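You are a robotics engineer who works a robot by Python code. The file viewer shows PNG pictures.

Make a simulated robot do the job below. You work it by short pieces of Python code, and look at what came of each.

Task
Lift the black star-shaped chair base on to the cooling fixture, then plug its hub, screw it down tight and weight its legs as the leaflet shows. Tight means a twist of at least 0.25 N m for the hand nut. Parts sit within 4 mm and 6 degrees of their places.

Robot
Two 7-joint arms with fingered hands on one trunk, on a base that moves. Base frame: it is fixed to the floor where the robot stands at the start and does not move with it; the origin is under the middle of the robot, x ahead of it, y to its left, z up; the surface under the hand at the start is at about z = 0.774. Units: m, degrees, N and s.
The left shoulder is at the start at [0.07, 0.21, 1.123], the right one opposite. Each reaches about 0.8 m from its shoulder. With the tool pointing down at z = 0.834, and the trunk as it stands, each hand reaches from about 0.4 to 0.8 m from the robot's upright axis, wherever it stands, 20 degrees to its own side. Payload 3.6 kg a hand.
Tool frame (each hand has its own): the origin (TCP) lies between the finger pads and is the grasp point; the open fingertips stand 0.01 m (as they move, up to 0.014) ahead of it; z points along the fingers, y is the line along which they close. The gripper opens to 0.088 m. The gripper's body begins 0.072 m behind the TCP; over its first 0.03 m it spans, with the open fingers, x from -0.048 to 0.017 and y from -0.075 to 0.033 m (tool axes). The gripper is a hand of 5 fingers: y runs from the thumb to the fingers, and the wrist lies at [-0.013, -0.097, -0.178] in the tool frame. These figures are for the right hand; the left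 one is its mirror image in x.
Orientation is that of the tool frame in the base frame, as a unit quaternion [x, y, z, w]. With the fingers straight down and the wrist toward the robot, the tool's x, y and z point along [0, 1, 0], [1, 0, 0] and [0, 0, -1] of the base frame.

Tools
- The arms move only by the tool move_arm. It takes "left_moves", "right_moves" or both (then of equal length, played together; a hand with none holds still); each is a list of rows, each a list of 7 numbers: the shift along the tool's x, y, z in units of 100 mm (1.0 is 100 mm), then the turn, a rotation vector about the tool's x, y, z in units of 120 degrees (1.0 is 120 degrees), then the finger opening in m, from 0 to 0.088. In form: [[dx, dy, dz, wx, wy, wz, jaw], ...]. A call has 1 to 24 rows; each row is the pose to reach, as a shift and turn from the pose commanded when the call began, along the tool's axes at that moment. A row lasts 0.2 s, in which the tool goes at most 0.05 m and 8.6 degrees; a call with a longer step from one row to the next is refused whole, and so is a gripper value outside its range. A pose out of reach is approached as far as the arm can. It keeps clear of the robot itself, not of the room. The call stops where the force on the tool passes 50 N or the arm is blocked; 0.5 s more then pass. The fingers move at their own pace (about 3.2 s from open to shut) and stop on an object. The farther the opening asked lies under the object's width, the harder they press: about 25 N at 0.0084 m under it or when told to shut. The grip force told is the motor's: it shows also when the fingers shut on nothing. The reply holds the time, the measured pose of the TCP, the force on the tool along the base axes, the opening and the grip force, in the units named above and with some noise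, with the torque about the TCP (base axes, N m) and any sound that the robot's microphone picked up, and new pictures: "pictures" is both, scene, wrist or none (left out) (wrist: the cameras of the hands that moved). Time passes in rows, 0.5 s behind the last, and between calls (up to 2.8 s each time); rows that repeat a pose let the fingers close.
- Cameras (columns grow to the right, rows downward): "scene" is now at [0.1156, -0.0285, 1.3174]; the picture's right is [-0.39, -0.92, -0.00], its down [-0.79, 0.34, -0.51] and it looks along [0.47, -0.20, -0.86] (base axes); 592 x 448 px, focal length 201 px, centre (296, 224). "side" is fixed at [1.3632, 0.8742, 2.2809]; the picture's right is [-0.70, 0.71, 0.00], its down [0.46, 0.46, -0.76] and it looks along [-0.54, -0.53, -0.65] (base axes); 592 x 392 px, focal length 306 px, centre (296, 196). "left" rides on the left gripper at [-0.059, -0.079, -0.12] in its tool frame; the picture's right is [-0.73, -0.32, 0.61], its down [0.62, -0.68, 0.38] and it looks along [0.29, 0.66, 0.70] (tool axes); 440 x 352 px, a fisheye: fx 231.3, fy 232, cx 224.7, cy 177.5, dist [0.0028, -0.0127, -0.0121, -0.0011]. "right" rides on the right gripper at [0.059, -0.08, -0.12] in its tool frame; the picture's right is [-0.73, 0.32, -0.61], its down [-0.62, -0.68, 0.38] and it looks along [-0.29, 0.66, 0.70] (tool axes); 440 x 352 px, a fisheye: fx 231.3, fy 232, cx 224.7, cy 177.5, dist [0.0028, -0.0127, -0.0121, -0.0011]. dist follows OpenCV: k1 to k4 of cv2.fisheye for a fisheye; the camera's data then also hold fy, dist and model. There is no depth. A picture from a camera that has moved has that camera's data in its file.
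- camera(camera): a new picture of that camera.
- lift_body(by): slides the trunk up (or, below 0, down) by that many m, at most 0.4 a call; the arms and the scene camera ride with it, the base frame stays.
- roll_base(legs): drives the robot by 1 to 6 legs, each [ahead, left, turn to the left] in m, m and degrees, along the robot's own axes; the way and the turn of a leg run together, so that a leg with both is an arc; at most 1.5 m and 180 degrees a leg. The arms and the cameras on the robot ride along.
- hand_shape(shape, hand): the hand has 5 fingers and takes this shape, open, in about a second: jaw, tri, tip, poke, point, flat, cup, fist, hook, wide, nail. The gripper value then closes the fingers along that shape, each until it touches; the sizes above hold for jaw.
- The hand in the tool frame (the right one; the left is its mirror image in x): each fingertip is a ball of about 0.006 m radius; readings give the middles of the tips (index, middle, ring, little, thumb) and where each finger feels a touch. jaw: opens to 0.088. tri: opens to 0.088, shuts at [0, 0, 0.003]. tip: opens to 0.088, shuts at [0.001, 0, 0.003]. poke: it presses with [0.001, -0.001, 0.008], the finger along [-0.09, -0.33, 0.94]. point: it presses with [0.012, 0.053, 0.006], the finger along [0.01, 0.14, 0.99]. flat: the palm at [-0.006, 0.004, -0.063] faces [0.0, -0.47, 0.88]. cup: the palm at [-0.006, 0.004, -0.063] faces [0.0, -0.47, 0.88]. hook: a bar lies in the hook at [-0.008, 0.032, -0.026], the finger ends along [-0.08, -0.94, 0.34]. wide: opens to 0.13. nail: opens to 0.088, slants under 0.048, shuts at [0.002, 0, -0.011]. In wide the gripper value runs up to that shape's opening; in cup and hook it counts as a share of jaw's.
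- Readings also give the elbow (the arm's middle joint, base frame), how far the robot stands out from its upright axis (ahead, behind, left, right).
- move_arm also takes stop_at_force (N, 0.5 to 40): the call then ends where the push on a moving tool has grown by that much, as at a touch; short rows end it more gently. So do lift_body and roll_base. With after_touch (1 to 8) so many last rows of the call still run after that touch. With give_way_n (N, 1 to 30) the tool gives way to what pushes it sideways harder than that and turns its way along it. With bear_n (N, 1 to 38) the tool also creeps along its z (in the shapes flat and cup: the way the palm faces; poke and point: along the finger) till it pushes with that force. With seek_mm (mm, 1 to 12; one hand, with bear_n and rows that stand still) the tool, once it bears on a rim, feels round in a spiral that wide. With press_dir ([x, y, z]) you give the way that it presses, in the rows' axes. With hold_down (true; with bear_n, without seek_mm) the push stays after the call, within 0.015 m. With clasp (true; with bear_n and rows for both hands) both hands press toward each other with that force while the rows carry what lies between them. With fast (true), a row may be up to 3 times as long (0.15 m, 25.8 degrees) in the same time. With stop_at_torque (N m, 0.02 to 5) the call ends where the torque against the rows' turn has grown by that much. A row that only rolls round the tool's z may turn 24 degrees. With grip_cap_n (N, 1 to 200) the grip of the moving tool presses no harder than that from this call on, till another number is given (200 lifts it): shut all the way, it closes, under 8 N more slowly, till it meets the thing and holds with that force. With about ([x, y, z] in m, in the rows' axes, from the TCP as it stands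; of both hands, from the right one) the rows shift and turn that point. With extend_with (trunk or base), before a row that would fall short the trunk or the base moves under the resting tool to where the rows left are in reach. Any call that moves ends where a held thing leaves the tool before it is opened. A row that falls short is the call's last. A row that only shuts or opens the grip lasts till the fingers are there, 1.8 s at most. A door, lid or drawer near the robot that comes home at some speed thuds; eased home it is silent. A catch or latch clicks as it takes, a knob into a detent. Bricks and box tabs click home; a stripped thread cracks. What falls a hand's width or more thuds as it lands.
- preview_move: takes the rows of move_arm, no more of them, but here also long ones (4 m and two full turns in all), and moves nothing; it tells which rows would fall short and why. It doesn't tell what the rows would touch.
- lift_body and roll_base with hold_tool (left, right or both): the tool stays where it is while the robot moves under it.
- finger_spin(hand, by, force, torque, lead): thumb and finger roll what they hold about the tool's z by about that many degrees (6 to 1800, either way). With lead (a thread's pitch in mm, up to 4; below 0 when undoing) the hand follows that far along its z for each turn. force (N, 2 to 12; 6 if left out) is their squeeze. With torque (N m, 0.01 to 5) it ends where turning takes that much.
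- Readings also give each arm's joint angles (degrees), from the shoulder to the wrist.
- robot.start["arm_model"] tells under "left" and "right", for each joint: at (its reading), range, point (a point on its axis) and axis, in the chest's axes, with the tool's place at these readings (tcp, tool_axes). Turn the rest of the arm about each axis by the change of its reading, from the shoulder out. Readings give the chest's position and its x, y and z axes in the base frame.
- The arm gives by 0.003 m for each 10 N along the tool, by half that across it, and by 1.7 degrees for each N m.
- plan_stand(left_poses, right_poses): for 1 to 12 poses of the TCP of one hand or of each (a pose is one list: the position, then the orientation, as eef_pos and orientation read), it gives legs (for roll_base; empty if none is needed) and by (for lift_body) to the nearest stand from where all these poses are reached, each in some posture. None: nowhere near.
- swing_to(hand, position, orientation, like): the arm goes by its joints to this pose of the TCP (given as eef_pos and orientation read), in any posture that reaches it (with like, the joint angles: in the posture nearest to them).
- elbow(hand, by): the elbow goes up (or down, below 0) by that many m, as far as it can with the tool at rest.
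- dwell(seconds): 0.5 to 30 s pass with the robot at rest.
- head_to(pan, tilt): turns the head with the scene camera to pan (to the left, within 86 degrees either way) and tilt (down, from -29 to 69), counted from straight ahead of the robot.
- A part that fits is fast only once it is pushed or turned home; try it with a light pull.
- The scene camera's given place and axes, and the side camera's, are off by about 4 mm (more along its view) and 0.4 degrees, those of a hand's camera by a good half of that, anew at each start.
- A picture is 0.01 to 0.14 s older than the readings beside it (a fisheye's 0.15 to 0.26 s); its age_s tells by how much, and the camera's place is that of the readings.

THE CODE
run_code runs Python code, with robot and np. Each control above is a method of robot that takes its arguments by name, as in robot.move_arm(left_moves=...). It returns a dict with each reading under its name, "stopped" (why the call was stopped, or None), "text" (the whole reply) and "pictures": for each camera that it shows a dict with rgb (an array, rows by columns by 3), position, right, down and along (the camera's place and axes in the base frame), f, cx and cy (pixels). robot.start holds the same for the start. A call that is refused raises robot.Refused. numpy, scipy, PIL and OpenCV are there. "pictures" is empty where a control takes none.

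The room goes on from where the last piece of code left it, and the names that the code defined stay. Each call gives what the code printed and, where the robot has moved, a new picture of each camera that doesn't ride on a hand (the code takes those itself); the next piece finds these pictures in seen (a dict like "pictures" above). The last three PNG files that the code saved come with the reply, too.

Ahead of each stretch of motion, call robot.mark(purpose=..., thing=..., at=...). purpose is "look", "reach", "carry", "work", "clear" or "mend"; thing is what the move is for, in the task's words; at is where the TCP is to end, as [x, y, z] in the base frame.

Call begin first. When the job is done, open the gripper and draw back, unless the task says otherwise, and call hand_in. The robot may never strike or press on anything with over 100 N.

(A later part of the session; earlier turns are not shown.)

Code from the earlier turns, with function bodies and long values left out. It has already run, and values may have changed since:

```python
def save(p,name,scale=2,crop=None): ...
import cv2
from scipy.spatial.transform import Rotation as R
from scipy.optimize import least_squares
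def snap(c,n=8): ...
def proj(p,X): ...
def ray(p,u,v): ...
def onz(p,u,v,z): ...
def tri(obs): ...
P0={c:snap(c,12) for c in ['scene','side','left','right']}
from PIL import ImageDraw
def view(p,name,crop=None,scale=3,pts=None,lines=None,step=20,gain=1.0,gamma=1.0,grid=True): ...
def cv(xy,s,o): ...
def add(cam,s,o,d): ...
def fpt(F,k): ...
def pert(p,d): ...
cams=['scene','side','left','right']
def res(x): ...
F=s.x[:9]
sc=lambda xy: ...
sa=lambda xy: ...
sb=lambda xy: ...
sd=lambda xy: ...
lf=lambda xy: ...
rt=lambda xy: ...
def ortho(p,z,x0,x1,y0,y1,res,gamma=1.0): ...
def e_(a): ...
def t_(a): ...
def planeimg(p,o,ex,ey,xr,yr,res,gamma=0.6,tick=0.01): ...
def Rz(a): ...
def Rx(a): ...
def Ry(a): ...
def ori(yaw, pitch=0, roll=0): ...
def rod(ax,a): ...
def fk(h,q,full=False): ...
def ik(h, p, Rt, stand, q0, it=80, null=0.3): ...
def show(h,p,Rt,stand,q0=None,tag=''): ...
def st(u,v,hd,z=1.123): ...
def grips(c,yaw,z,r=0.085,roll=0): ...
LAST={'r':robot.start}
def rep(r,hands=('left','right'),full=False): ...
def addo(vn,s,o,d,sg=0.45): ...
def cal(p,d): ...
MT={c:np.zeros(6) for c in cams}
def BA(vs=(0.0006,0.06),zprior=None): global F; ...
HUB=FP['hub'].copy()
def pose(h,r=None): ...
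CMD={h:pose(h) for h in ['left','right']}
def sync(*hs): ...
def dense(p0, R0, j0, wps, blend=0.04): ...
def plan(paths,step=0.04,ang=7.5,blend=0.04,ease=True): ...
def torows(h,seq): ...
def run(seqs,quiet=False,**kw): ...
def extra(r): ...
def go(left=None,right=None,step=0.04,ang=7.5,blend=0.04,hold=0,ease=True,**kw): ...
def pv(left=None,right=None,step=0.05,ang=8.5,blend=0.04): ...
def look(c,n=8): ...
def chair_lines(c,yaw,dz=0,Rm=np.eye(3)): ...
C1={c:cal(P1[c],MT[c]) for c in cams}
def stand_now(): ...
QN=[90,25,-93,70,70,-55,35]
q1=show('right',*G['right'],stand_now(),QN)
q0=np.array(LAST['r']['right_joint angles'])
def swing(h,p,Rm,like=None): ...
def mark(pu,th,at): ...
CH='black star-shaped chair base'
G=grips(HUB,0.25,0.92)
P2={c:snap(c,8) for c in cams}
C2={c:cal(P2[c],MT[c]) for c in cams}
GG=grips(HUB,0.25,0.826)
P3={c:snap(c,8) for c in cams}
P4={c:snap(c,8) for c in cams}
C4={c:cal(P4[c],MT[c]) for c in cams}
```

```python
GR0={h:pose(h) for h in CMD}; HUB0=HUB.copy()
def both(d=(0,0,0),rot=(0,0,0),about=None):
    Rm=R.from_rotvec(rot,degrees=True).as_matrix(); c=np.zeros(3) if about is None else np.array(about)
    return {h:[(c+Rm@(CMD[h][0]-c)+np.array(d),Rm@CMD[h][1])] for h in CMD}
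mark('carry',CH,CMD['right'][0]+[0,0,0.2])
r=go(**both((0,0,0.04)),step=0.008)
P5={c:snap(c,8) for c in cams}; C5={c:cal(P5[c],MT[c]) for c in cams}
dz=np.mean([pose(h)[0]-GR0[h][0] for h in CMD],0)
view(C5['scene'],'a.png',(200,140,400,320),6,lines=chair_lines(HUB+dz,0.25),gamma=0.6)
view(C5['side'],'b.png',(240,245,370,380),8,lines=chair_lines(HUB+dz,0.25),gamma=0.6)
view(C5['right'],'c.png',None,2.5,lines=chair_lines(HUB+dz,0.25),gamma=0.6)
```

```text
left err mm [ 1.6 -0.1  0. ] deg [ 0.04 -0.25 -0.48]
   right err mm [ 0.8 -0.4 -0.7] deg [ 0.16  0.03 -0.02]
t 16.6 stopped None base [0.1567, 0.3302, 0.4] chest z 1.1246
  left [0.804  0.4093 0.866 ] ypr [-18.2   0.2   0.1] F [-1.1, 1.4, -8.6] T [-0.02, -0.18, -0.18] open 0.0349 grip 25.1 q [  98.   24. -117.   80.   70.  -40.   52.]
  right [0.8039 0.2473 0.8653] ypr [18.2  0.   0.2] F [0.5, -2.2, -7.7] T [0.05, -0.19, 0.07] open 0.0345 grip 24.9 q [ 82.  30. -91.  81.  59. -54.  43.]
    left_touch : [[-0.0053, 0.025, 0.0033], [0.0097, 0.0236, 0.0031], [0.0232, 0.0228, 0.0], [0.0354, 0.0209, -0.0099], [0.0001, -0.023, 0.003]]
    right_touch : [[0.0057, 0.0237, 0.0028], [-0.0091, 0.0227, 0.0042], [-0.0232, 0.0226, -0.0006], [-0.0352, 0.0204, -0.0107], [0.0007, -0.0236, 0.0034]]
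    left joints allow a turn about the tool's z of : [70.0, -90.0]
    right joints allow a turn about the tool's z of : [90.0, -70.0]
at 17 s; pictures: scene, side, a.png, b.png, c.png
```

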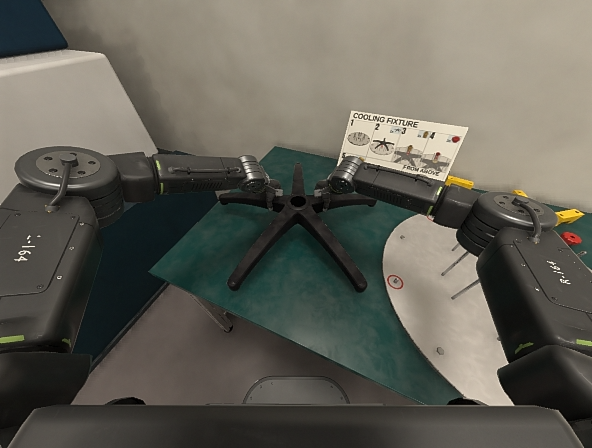

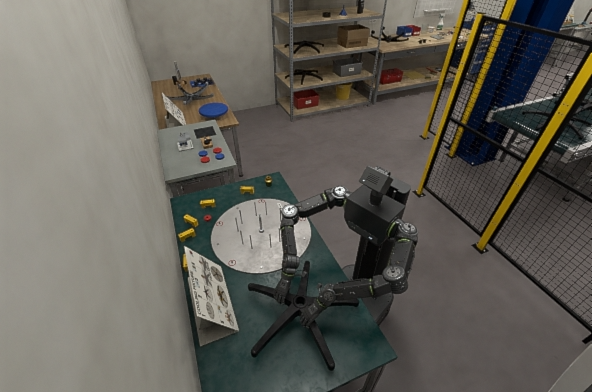

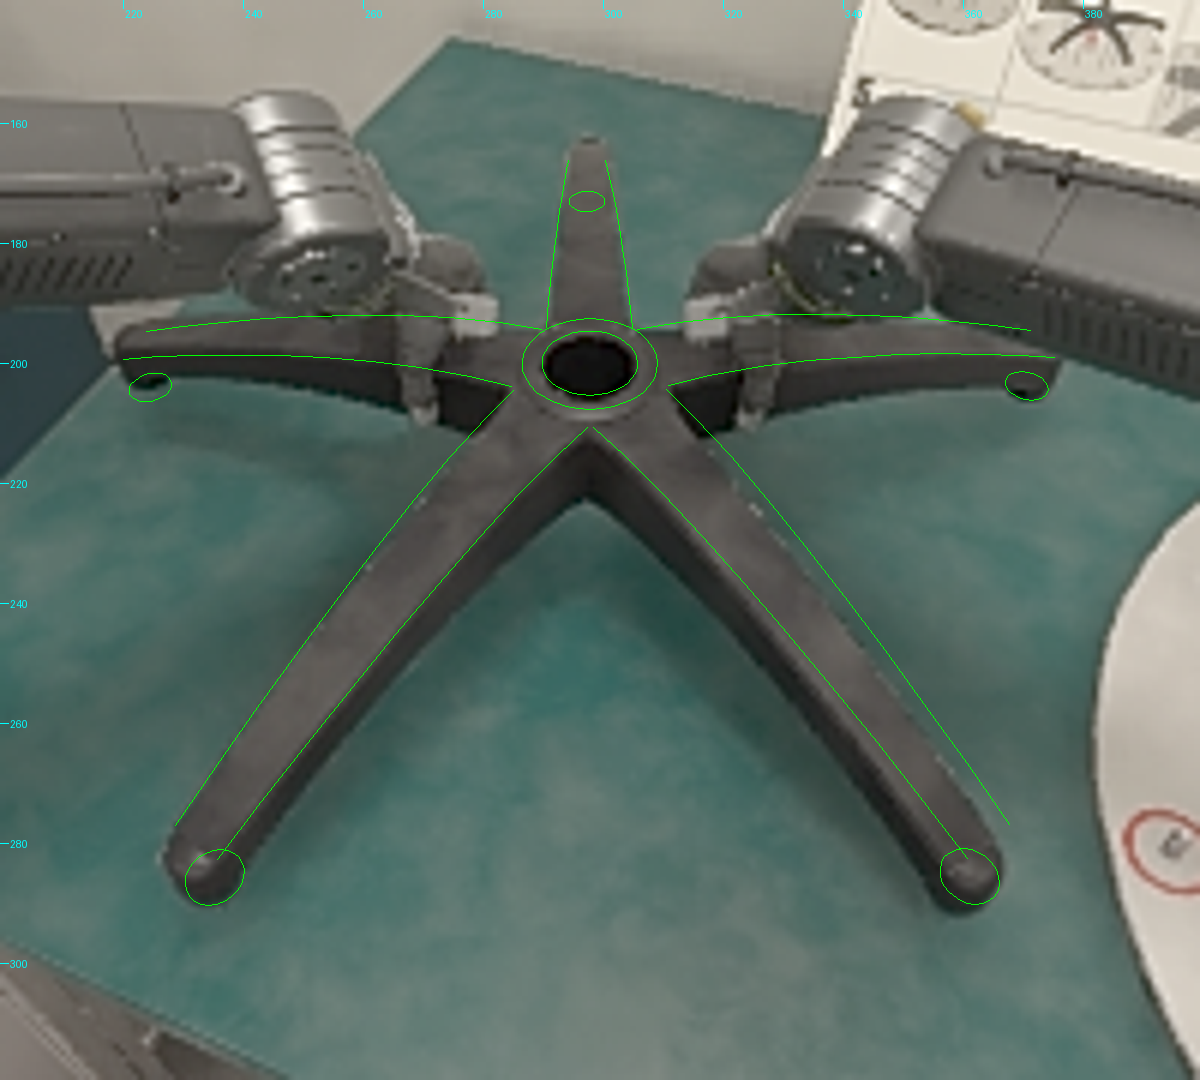

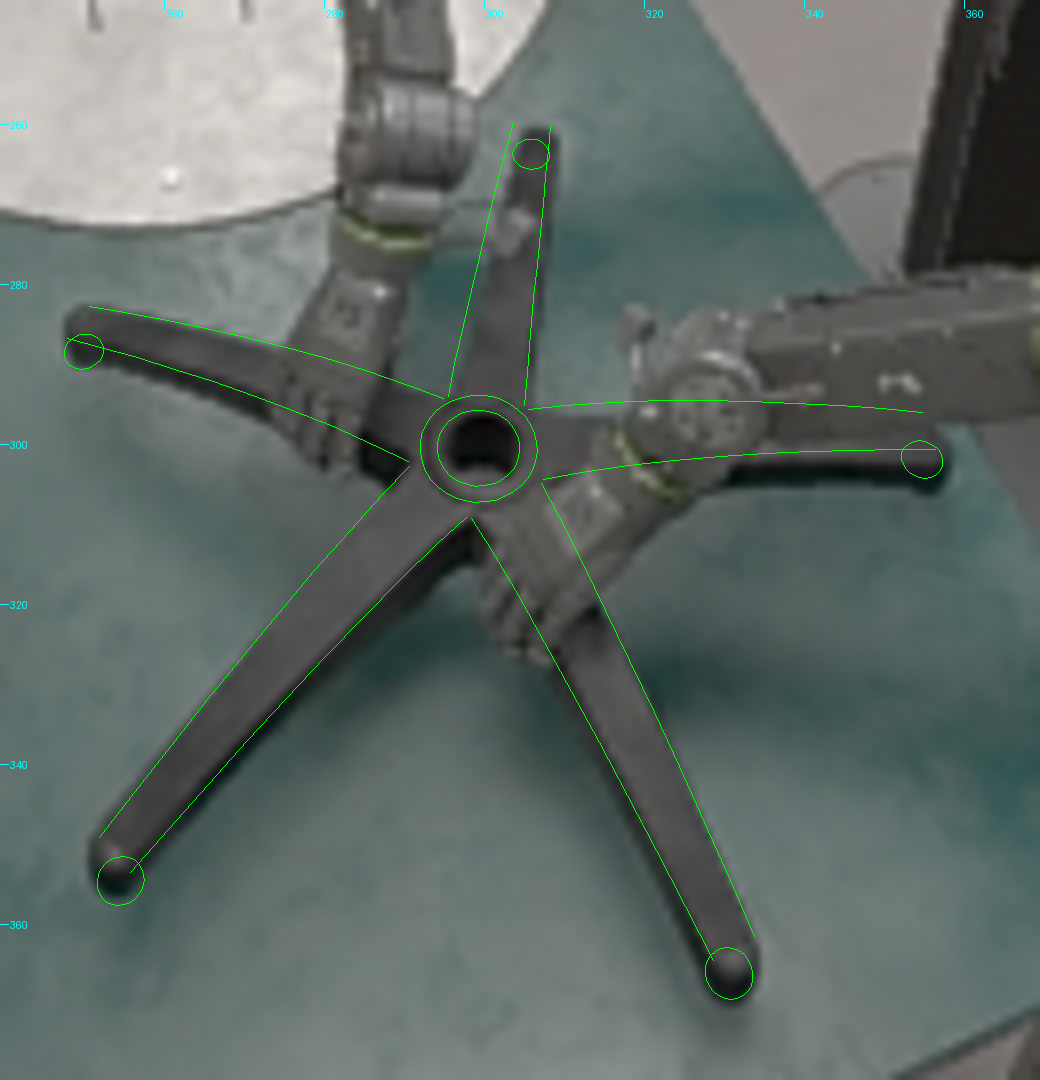

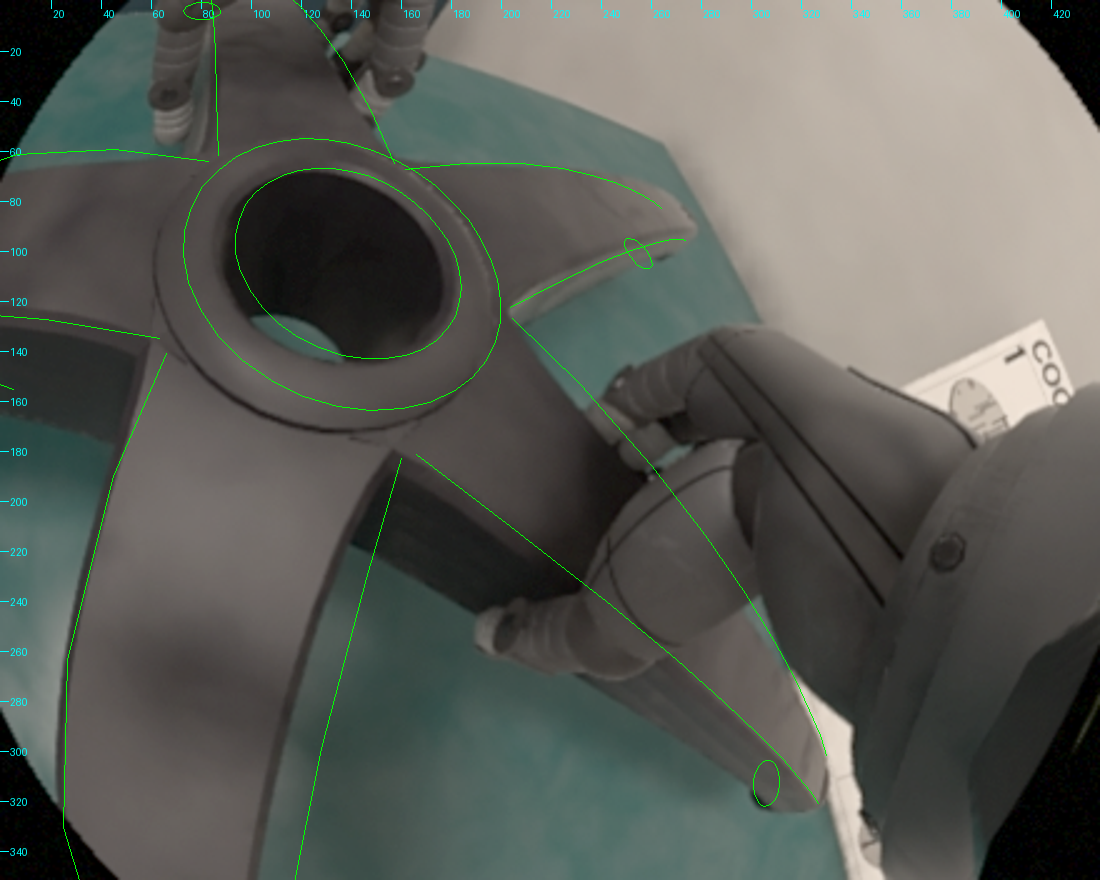

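```python
hub=HUB+dz+[-0.002,0,-0.001]
a1=both((-0.005,-0.005,0.06),(0,0.7,2),hub); a2=both((-0.033,-0.047,0.17),R.from_matrix(Rz(13.3)@Ry(1.4)).as_rotvec(degrees=True),hub)
paths={h:a1[h]+a2[h] for h in CMD}
r=pv(**paths)
if 'short' not in r['text']:
    mark('carry',CH,a2['right'][0][0])
    r=go(**paths,step=0.02,ang=2.5)
hub=hub+[-0.033,-0.047,0.17]
P6={c:snap(c,8) for c in cams}; C6={c:cal(P6[c],MT[c]) for c in cams}
view(C6['scene'],'a.png',(150,80,450,320),4,lines=chair_lines(hub,13.55),gamma=0.6)
view(C6['side'],'b.png',(210,195,370,350),7,lines=chair_lines(hub,13.55),gamma=0.6)
view(C6['right'],'c.png',None,2.5,lines=chair_lines(hub,13.55),gamma=0.6)
```

```text
4 rows: every row is in reach
left fingertips at the last pose, as now bent (base frame): [[0.775, 0.359, 1.033], [0.777, 0.374, 1.033], [0.777, 0.387, 1.036], [0.775, 0.401, 1.046], [0.722, 0.369, 1.034]]
right fingertips at the last pose, as now bent (base frame): [[0.807, 0.227, 1.032], [0.814, 0.215, 1.032], [0.821, 0.203, 1.035], [0.825, 0.191, 1.045], [0.763, 0.195, 1.033]]
   left err mm [0.9 1.4 1.6] deg [-0.13 -0.37 -0.33]
   right err mm [ 0.3  0.2 -0.5] deg [ 0.13 -0.07  0.04]
t 19.6 stopped None base [0.1567, 0.3302, 0.4] chest z 1.1244
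  left [0.7501 0.3673 1.037 ] ypr [-4.8 -1.  -0.5] F [-0.1, 2.5, -6.5] T [0.0, -0.19, -0.11] open 0.0346 grip 25.0 q [ 118.   22. -111.   91.   82.  -64.   68.]
  right [0.7874 0.209  1.0349] ypr [31.6 -1.2  0.5] F [0.2, -1.4, -8.0] T [0.09, -0.19, 0.15] open 0.0341 grip 24.9 q [ 96.  36. -82.  82.  84. -67.  15.]
    left_touch : [[-0.0048, 0.0251, 0.0041], [0.0097, 0.0237, 0.0032], [0.0228, 0.0234, -0.0005], [0.0357, 0.0211, -0.0102], [0.0008, -0.0229, 0.0028]]
    right_touch : [[0.0044, 0.0243, 0.0039], [-0.0088, 0.0226, 0.0046], [-0.0226, 0.0223, 0.0019], [-0.0351, 0.0203, -0.0094], [0.0006, -0.0238, 0.0038]]
    left joints allow a turn about the tool's z of : [90.0, -60.0]
    right joints allow a turn about the tool's z of : [90.0, -50.0]
at 20 s; pictures: scene, side, a.png, b.png, c.png
```

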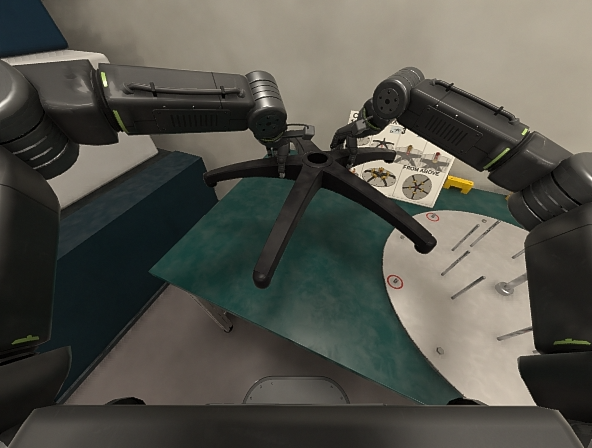

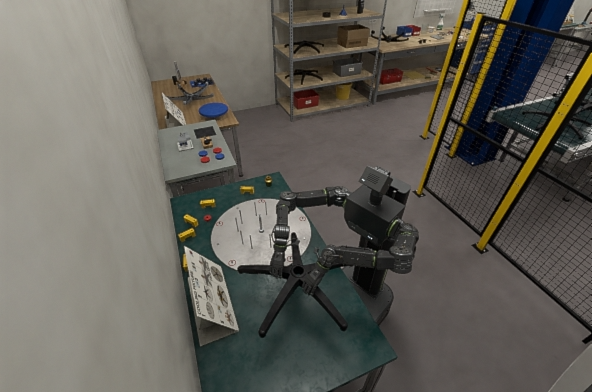

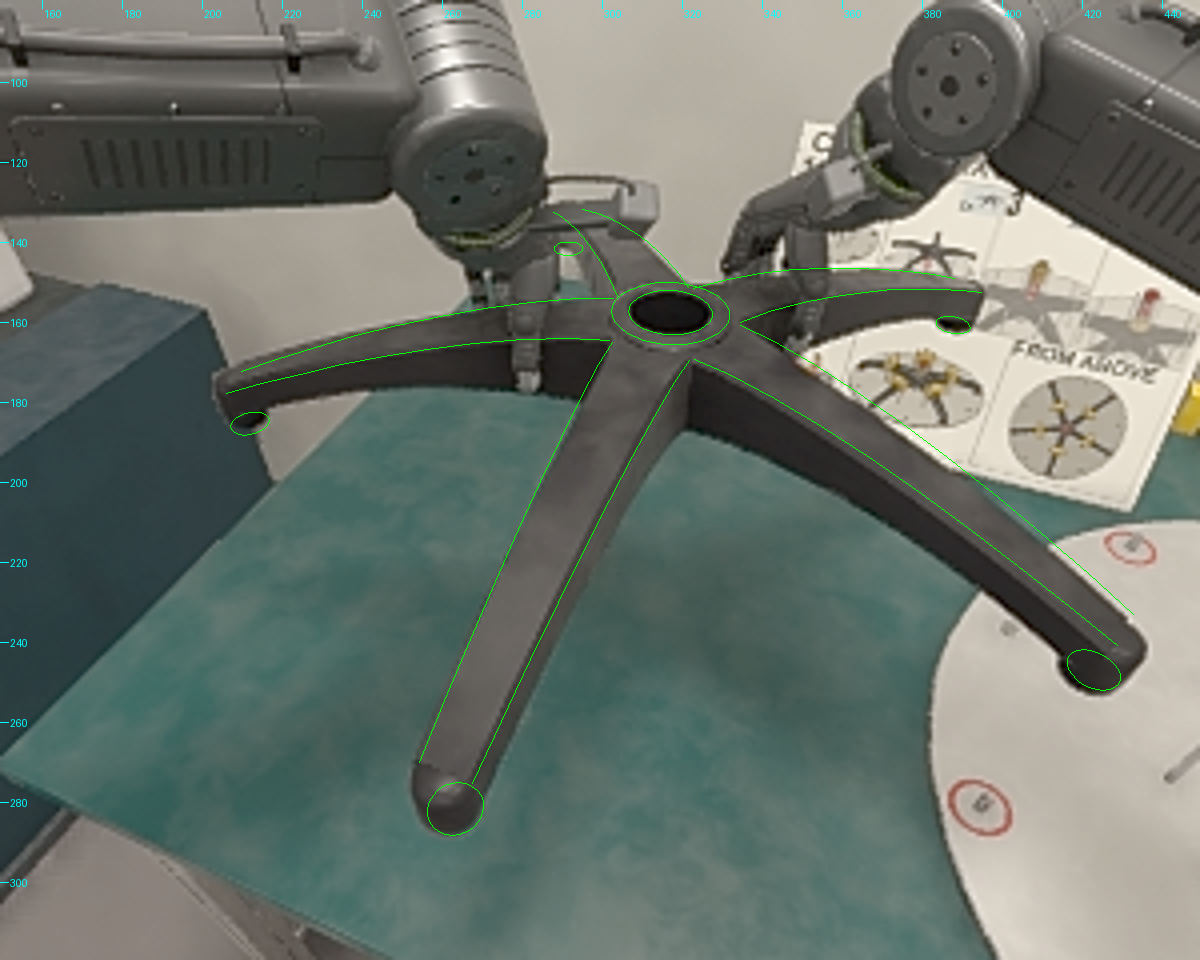

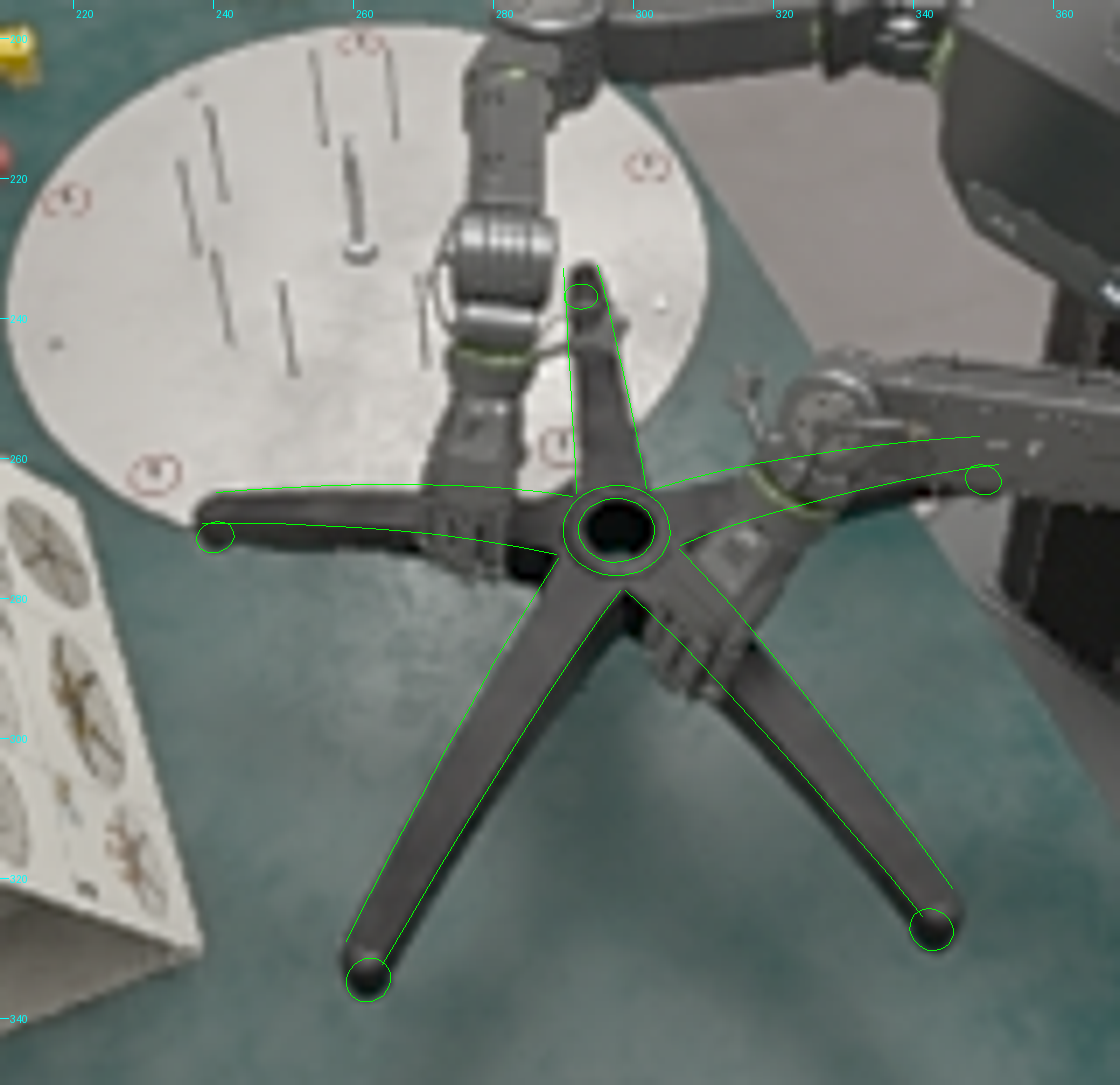

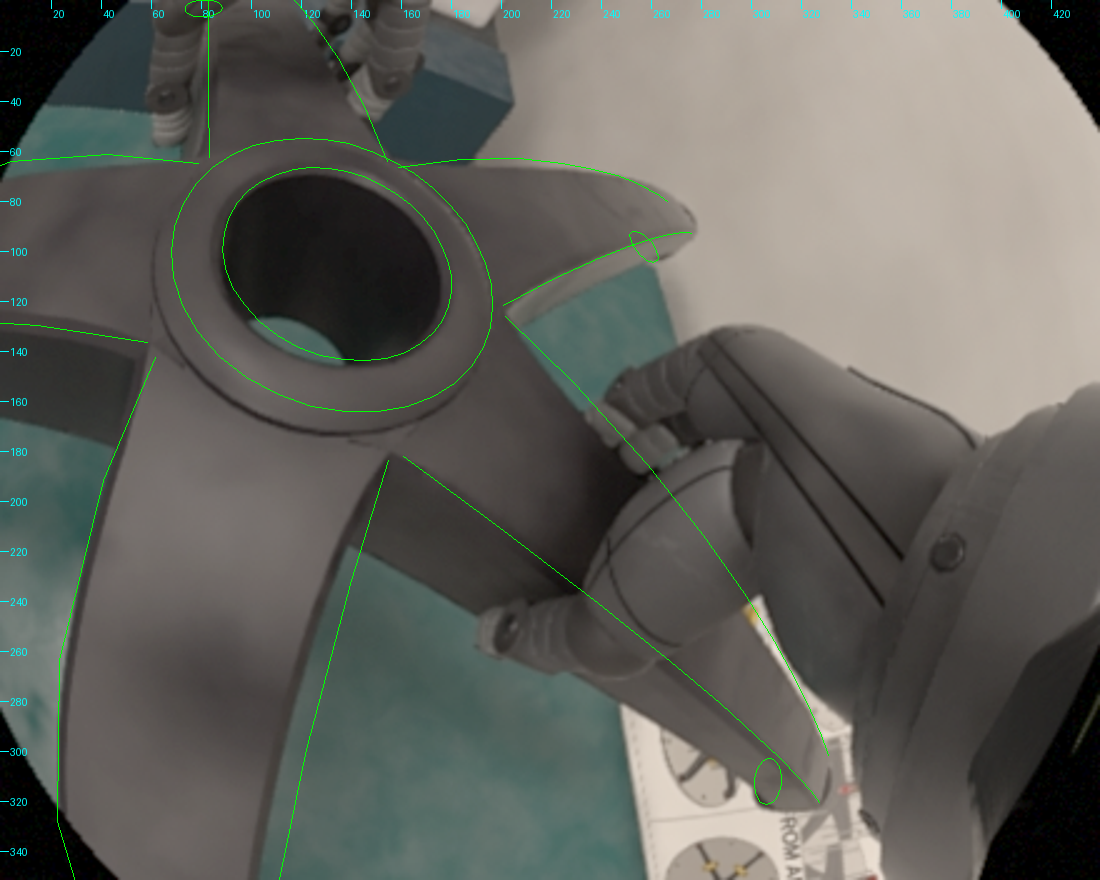

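```python
def roll_to(x,y,hd,**kw):
    x0,y0,h0=LAST['r']['robot x, y, heading']; d=Rz(-h0)@np.array([x-x0,y-y0,0]); dt=hd-h0
    if abs(dt)>1e-3:   # an arc: way and turn run together
        a=np.radians(dt); d=Rz(-dt/2)@d*(a/2)/np.sin(a/2)
    r=robot.roll_base(legs=[[float(d[0]),float(d[1]),float(dt)]],**kw); rep(r); extra(r)
    x1,y1,h1=r['robot x, y, heading']; Rm=Rz(h1-h0)
    for h in CMD:
        if kw.get('hold_tool') in (h,'both'): continue
        CMD[h]=(Rm@(CMD[h][0]-[x0,y0,0])+[x1,y1,0],Rm@CMD[h][1])
    return r
hub=hub+[-0.002,0,-0.001]
d=np.r_[F[:2]-hub[:2],0]; x0,y0,h0=LAST['r']['robot x, y, heading']
mark('carry',CH,CMD['right'][0]+d)
r=roll_to(x0+d[0],y0+d[1],h0)
x1,y1,h1=r['robot x, y, heading']; hub=Rz(h1-h0)@(hub-[x0,y0,0])+[x1,y1,0]; yawc=13.55+h1-h0; print(hub,yawc)
P7={c:snap(c,8) for c in cams}; C7={c:cal(P7[c],MT[c]) for c in cams}
FK=[('r',k) for k in range(5)]+[(a,k,s) for a in 'bt' for k in range(5) for s in (-1,1)]+[('p',)]
fx=lambda:np.array([fpt(F,k) for k in FK])
view(C7['scene'],'a.png',(180,100,470,340),4.5,pts=fx(),lines=chair_lines(hub,yawc),gamma=0.7)
view(C7['left'],'b.png',None,2.5,pts=fx(),gamma=0.6)
view(C7['right'],'c.png',None,2.5,pts=fx(),gamma=0.6)
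```

```text
t 23.0 stopped None base [-0.0482, -0.198, 0.2] chest z 1.1233
  left [ 0.5445 -0.165   1.0362] ypr [-4.8 -1.4 -0.5] F [-0.9, 1.8, -7.0] T [0.0, -0.21, -0.16] open 0.0346 grip 25.0 q [ 118.   22. -111.   91.   82.  -64.   68.]
  right [ 0.5811 -0.3239  1.0341] ypr [31.3 -1.4  0.6] F [0.1, -1.1, -7.7] T [0.02, -0.22, 0.13] open 0.0341 grip 24.7 q [ 96.  36. -82.  82.  84. -67.  15.]
    left_touch : [[-0.0051, 0.0247, 0.0043], [0.0094, 0.0238, 0.0025], [0.0225, 0.0236, 0.0002], [0.0356, 0.0202, -0.0095], [0.0, -0.0232, 0.0038]]
    right_touch : [[0.0047, 0.0232, 0.0033], [-0.0091, 0.0232, 0.0039], [-0.0215, 0.0218, 0.0016], [-0.0347, 0.0195, -0.0106], [0.0007, -0.0245, 0.0031]]
[ 0.5366 -0.2492  1.069 ] 13.35
at 23 s; pictures: scene, side, a.png, b.png, c.png
```

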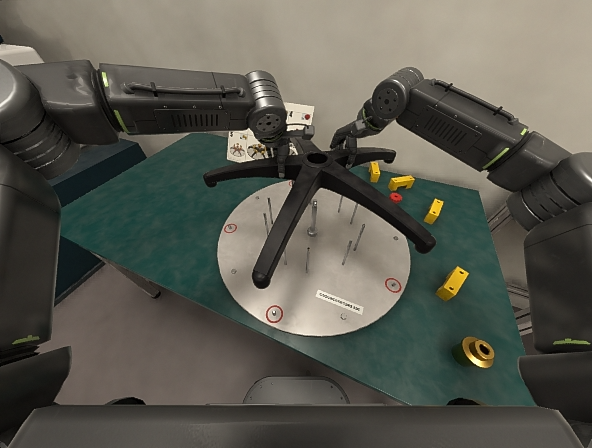

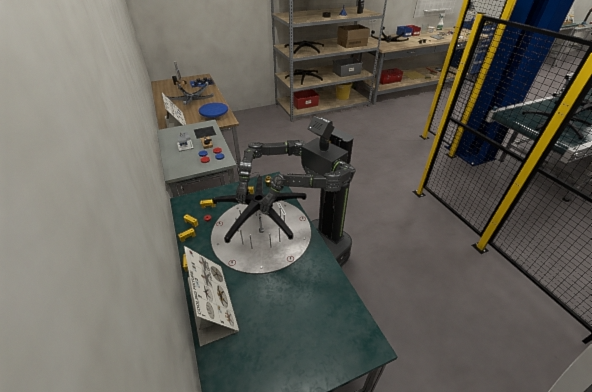

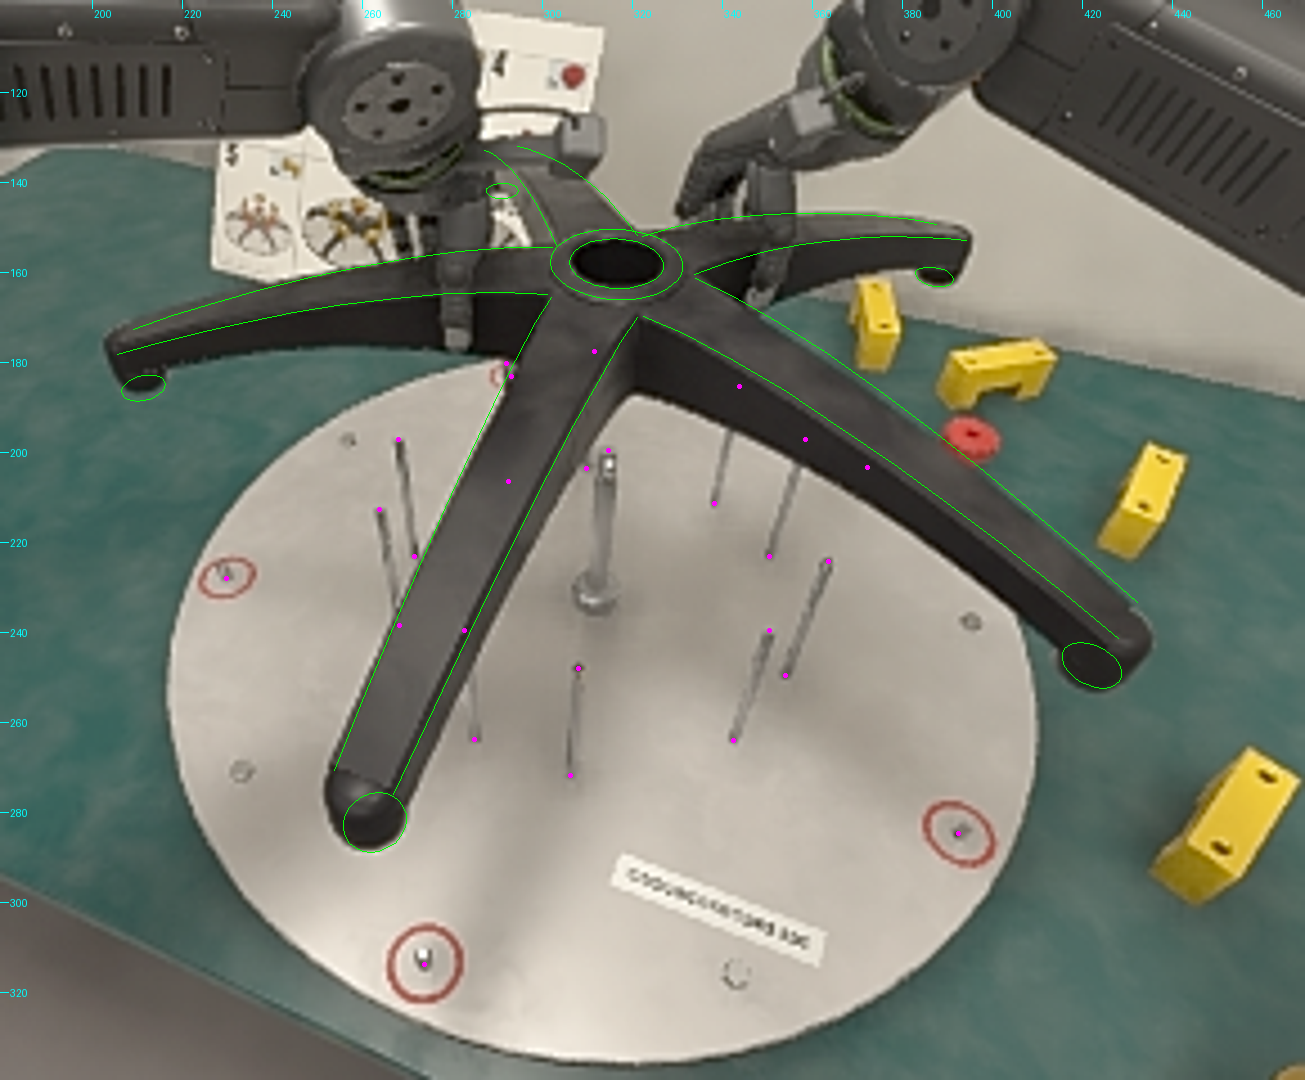

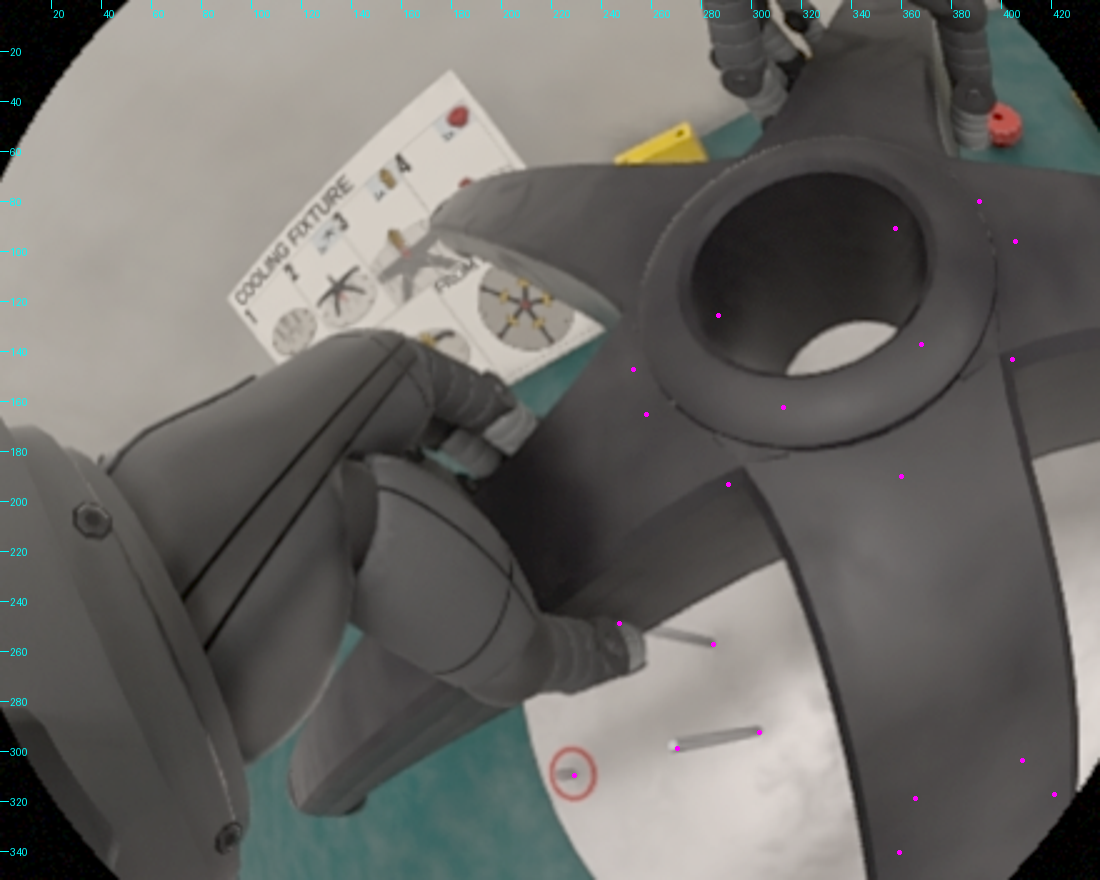

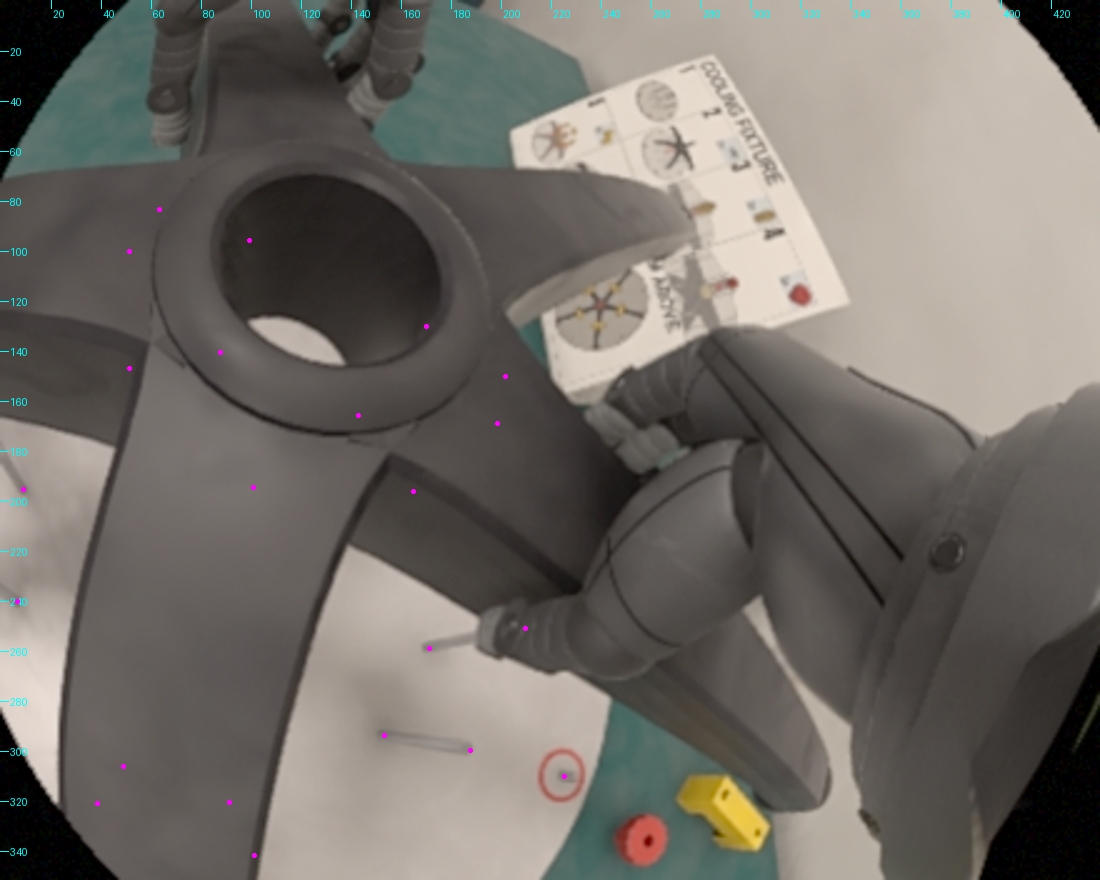

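```python
from scipy.ndimage import map_coordinates, gaussian_filter, gaussian_filter1d
SH0=np.array([0.0235,0.019,0.0135, -0.005,-0.0105,-0.0205,-0.04,-0.0645, -0.054,-0.05,-0.051,-0.063,-0.089, 0.003, 0.298,0.014,-0.1027,-0.070,0.0125,0.025])
RS=np.linspace(0.036,0.298,45); KN=np.array([0.036,0.09,0.15,0.225,0.298])
def chair_model(sh):
    w=np.polyval(np.polyfit([0.036,0.16,0.298],sh[0:3],2),RS); zt=np.polyval(np.polyfit(KN,sh[3:8],4),RS); zb=np.polyval(np.polyfit(KN,sh[8:13],4),RS)
    c,Rp,rt_,zf,zd,rf,rh=sh[13:20]
    sec=np.stack([np.stack([RS,s*ww,z],-1) for s in (-1,1) for ww,z in ((w-c,zt),(w,zt-c),(w,zb))],1)
    pts=list(sec.reshape(-1,3)); parts=[np.arange(6*i,6*i+12) for i in range(len(RS)-1)]
    b=np.linspace(0,2*np.pi,24,endpoint=False); circ=lambda x,r_,z:np.stack([x+r_*np.cos(b),r_*np.sin(b),z+0*b],-1)
    n=len(pts); pts+=list(circ(Rp,rt_,zd))+list(circ(Rp,rt_,zb[-1]))+list(circ(Rp,rt_*0.75,zd*0.3+0.7*zt[-1])); parts.append(np.arange(n,len(pts)))
    n=len(pts); pts+=list(circ(Rp,rf,zf))+list(circ(Rp,rf,zb[-1])); parts.append(np.arange(n,len(pts)))
    pts=np.array(pts); n=len(pts)
    X=np.concatenate([pts@Rz(72*k).T for k in range(5)]); parts=[q+n*k for k in range(5) for q in parts]
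    m=len(X); X=np.concatenate([X,circ(0,0.036,0),circ(0,0.042,-0.007),circ(0,0.042,-0.05)]); parts.append(np.arange(m,len(X)))
    m=len(X); X=np.concatenate([X,circ(0,rh,-0.001)])
    return X,parts,[np.arange(m,len(X))]
def place(X,ps): return X@(Rz(ps[3])@Rx(ps[4])@Ry(ps[5])).T+ps[:3]
def placeW(X,ps): return X@(Rx(ps[4])@Ry(ps[5])@Rz(ps[3])).T+ps[:3]
def sil(p,X,parts,loops=(),ss=5):
    uv=proj(p,X); H,Wd=p['rgb'].shape[:2]; M=np.zeros((H*ss,Wd*ss),np.uint8); q=np.clip((uv+0.5)*ss-0.5,-20000,20000)
    for ix in parts: cv2.fillConvexPoly(M,cv2.convexHull(np.round(q[ix]*16).astype(np.int32)),255,shift=4)
    B=cv2.GaussianBlur(M.astype(np.float32)/255,(0,0),ss*0.5); gy,gx=np.gradient(B)
    ok=(uv[:,0]>4)&(uv[:,0]<Wd-5)&(uv[:,1]>4)&(uv[:,1]<H-5)
    f=lambda A,qq=q:map_coordinates(A,[qq[:,1],qq[:,0]],order=1)
    n=-np.stack([f(gx),f(gy)],-1); n/=np.linalg.norm(n,axis=1)[:,None]+1e-9
    on=ok&(f(B)<0.7)&(f(B,q+n*ss*2.5)<0.1)
    for lp in loops:
        t=np.roll(uv[lp],-1,0)-np.roll(uv[lp],1,0); nn=np.stack([t[:,1],-t[:,0]],-1); nn/=np.linalg.norm(nn,axis=1)[:,None]
        if ((uv[lp]-uv[lp].mean(0))*nn).sum()<0: nn=-nn
        n[lp]=nn; on[lp]=ok[lp]
    ix=np.where(on)[0]; return ix,uv[ix],n[ix]
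def edges(img,uv,n,rng=3,thr=4,signed=False):
    # img: HxW (signed: inside high) or HxWx3
    ts=np.arange(-rng-1,rng+1.01,0.25); q=uv[:,None,:]+ts[None,:,None]*n[:,None,:]
    ch=[img] if img.ndim==2 else [img[...,k] for k in range(img.shape[2])]
    pr=np.stack([map_coordinates(c_.astype(float),[q[...,1],q[...,0]],order=1,mode='nearest') for c_ in ch],-1)
    g=gaussian_filter1d(pr,2.0,axis=1,order=1)*4
    g=-g[...,0] if signed else np.linalg.norm(g,axis=-1)
    k=(g*np.exp(-0.5*(ts/(1.2*rng))**2)).argmax(1); I=np.arange(len(k))
    for _ in range(3):
        k=np.clip(k,1,len(ts)-2); k=k+np.stack([g[I,k-1],g[I,k],g[I,k+1]],1).argmax(1)-1
    k=np.clip(k,1,len(ts)-2); a,b,c=g[I,k-1],g[I,k],g[I,k+1]
    t=ts[k]+0.25*np.clip(0.5*(a-c)/np.minimum(a-2*b+c,-1e-9),-1,1)
    ins=pr[I,np.clip(k-7,0,None)]
    return (b>thr)&(np.abs(t)<=rng),uv+t[:,None]*n,ins
def chair_match(p,X,parts,loops,rng):
    ix,uv,n=sil(p,X,parts,loops); ok,tg,ins=edges(p['rgb'],uv,n,rng,thr=7)
    ok&=(ins.max(1)<75)&(ins[:,1]-ins[:,0]<9)
    return ix[ok],tg[ok],n[ok]
def fit_chair(views,ps,sh,shape=False,rngs=(4,2.5,1.5),wts=None):
    ps=np.array(ps,float); sh=sh.copy(); wts=wts or [1]*len(views)
    for rng in rngs:
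        X,parts,loops=chair_model(sh); Ms=[chair_match(p,placeW(X,ps),parts,loops,rng) for p in views]
        def rs(x):
            Xw=placeW(chair_model(x[6:])[0] if shape else X,x[:6])
            o=[w*((proj(p,Xw[ix])-tg)*n).sum(1) for p,(ix,tg,n),w in zip(views,Ms,wts)]
            if shape: o.append((x[6:]-SH0)/0.003*0.3)
            return np.concatenate(o)
        s=least_squares(rs,np.r_[ps,sh] if shape else ps,loss='cauchy',f_scale=0.35,x_scale=np.r_[[0.001]*3,[0.2]*3,[0.001]*(len(sh) if shape else 0)])
        ps=s.x[:6]; sh=s.x[6:] if shape else sh
    Xw=placeW(chair_model(sh)[0],ps)
    print('pose',ps,[(len(ix),round(float(np.median(np.abs(((proj(p,Xw[ix])-tg)*n).sum(1)))),2)) for p,(ix,tg,n) in zip(views,Ms)])
    return ps,sh
def showfit(p,name,X,parts,loops=(),**kw):
    ix,_,_=sil(p,X,parts,loops); im=view(p,None,**kw); d=ImageDraw.Draw(im); cr=kw.get('crop') or (0,0); s_=kw.get('scale',3)
    for u,v in proj(p,X[ix]): x,y=(u+0.5-int(cr[0]))*s_,(v+0.5-int(cr[1]))*s_; d.rectangle([x-1,y-1,x,y],fill=(0,255,0))
    if name: im.save(name)
    return im
C0={c:cal(P0[c],MT[c]) for c in cams}
ps0,SH=fit_chair([C0['scene'],C0['side'],C1['scene'],C1['left'],C1['right'],C2['left'],C2['right']],np.r_[HUB,0.25,0,0],SH0,True,(3,2,1.5,1.5),[1,1,1,.7,.7,.4,.4]); print(SH)
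ps7,_=fit_chair([C7['scene'],C7['side']],np.r_[hub,yawc,0,0],SH)
ps7,_=fit_chair([C7[c] for c in cams],ps7,SH,wts=[1,1,.3,.3])
X,parts,loops=chair_model(SH)
showfit(C7['scene'],'a.png',placeW(X,ps7),parts,loops,crop=(190,120,450,300),scale=5,gamma=0.7)
showfit(C7['side'],'b.png',placeW(X,ps7),parts,loops,crop=(200,160,330,280),scale=8,gamma=0.7)
showfit(C7['right'],'c.png',placeW(X,ps7),parts,loops,scale=2.5,gamma=0.7)
```

```text
pose [ 0.7774  0.329   0.8626  0.3204 -0.0089  0.006 ] [(485, 0.19), (590, 0.24), (603, 0.16), (393, 0.24), (446, 0.22), (197, 0.62), (155, 0.81)]
[ 0.0232  0.0199  0.0153 -0.0015 -0.0121 -0.0225 -0.0408 -0.0647 -0.0577 -0.0514 -0.0524 -0.0666 -0.0944  0.0029  0.2975  0.016  -0.1022 -0.0739  0.0145
  0.0249]
pose [ 0.5365 -0.2499  1.0702 13.0127  0.4068 -0.7274] [(472, 0.16), (649, 0.28)]
pose [ 0.5363 -0.25    1.0704 12.9778  0.4625 -0.7247] [(465, 0.16), (657, 0.29), (151, 0.79), (166, 0.79)]
at 23 s; pictures: a.png, b.png, c.png
```

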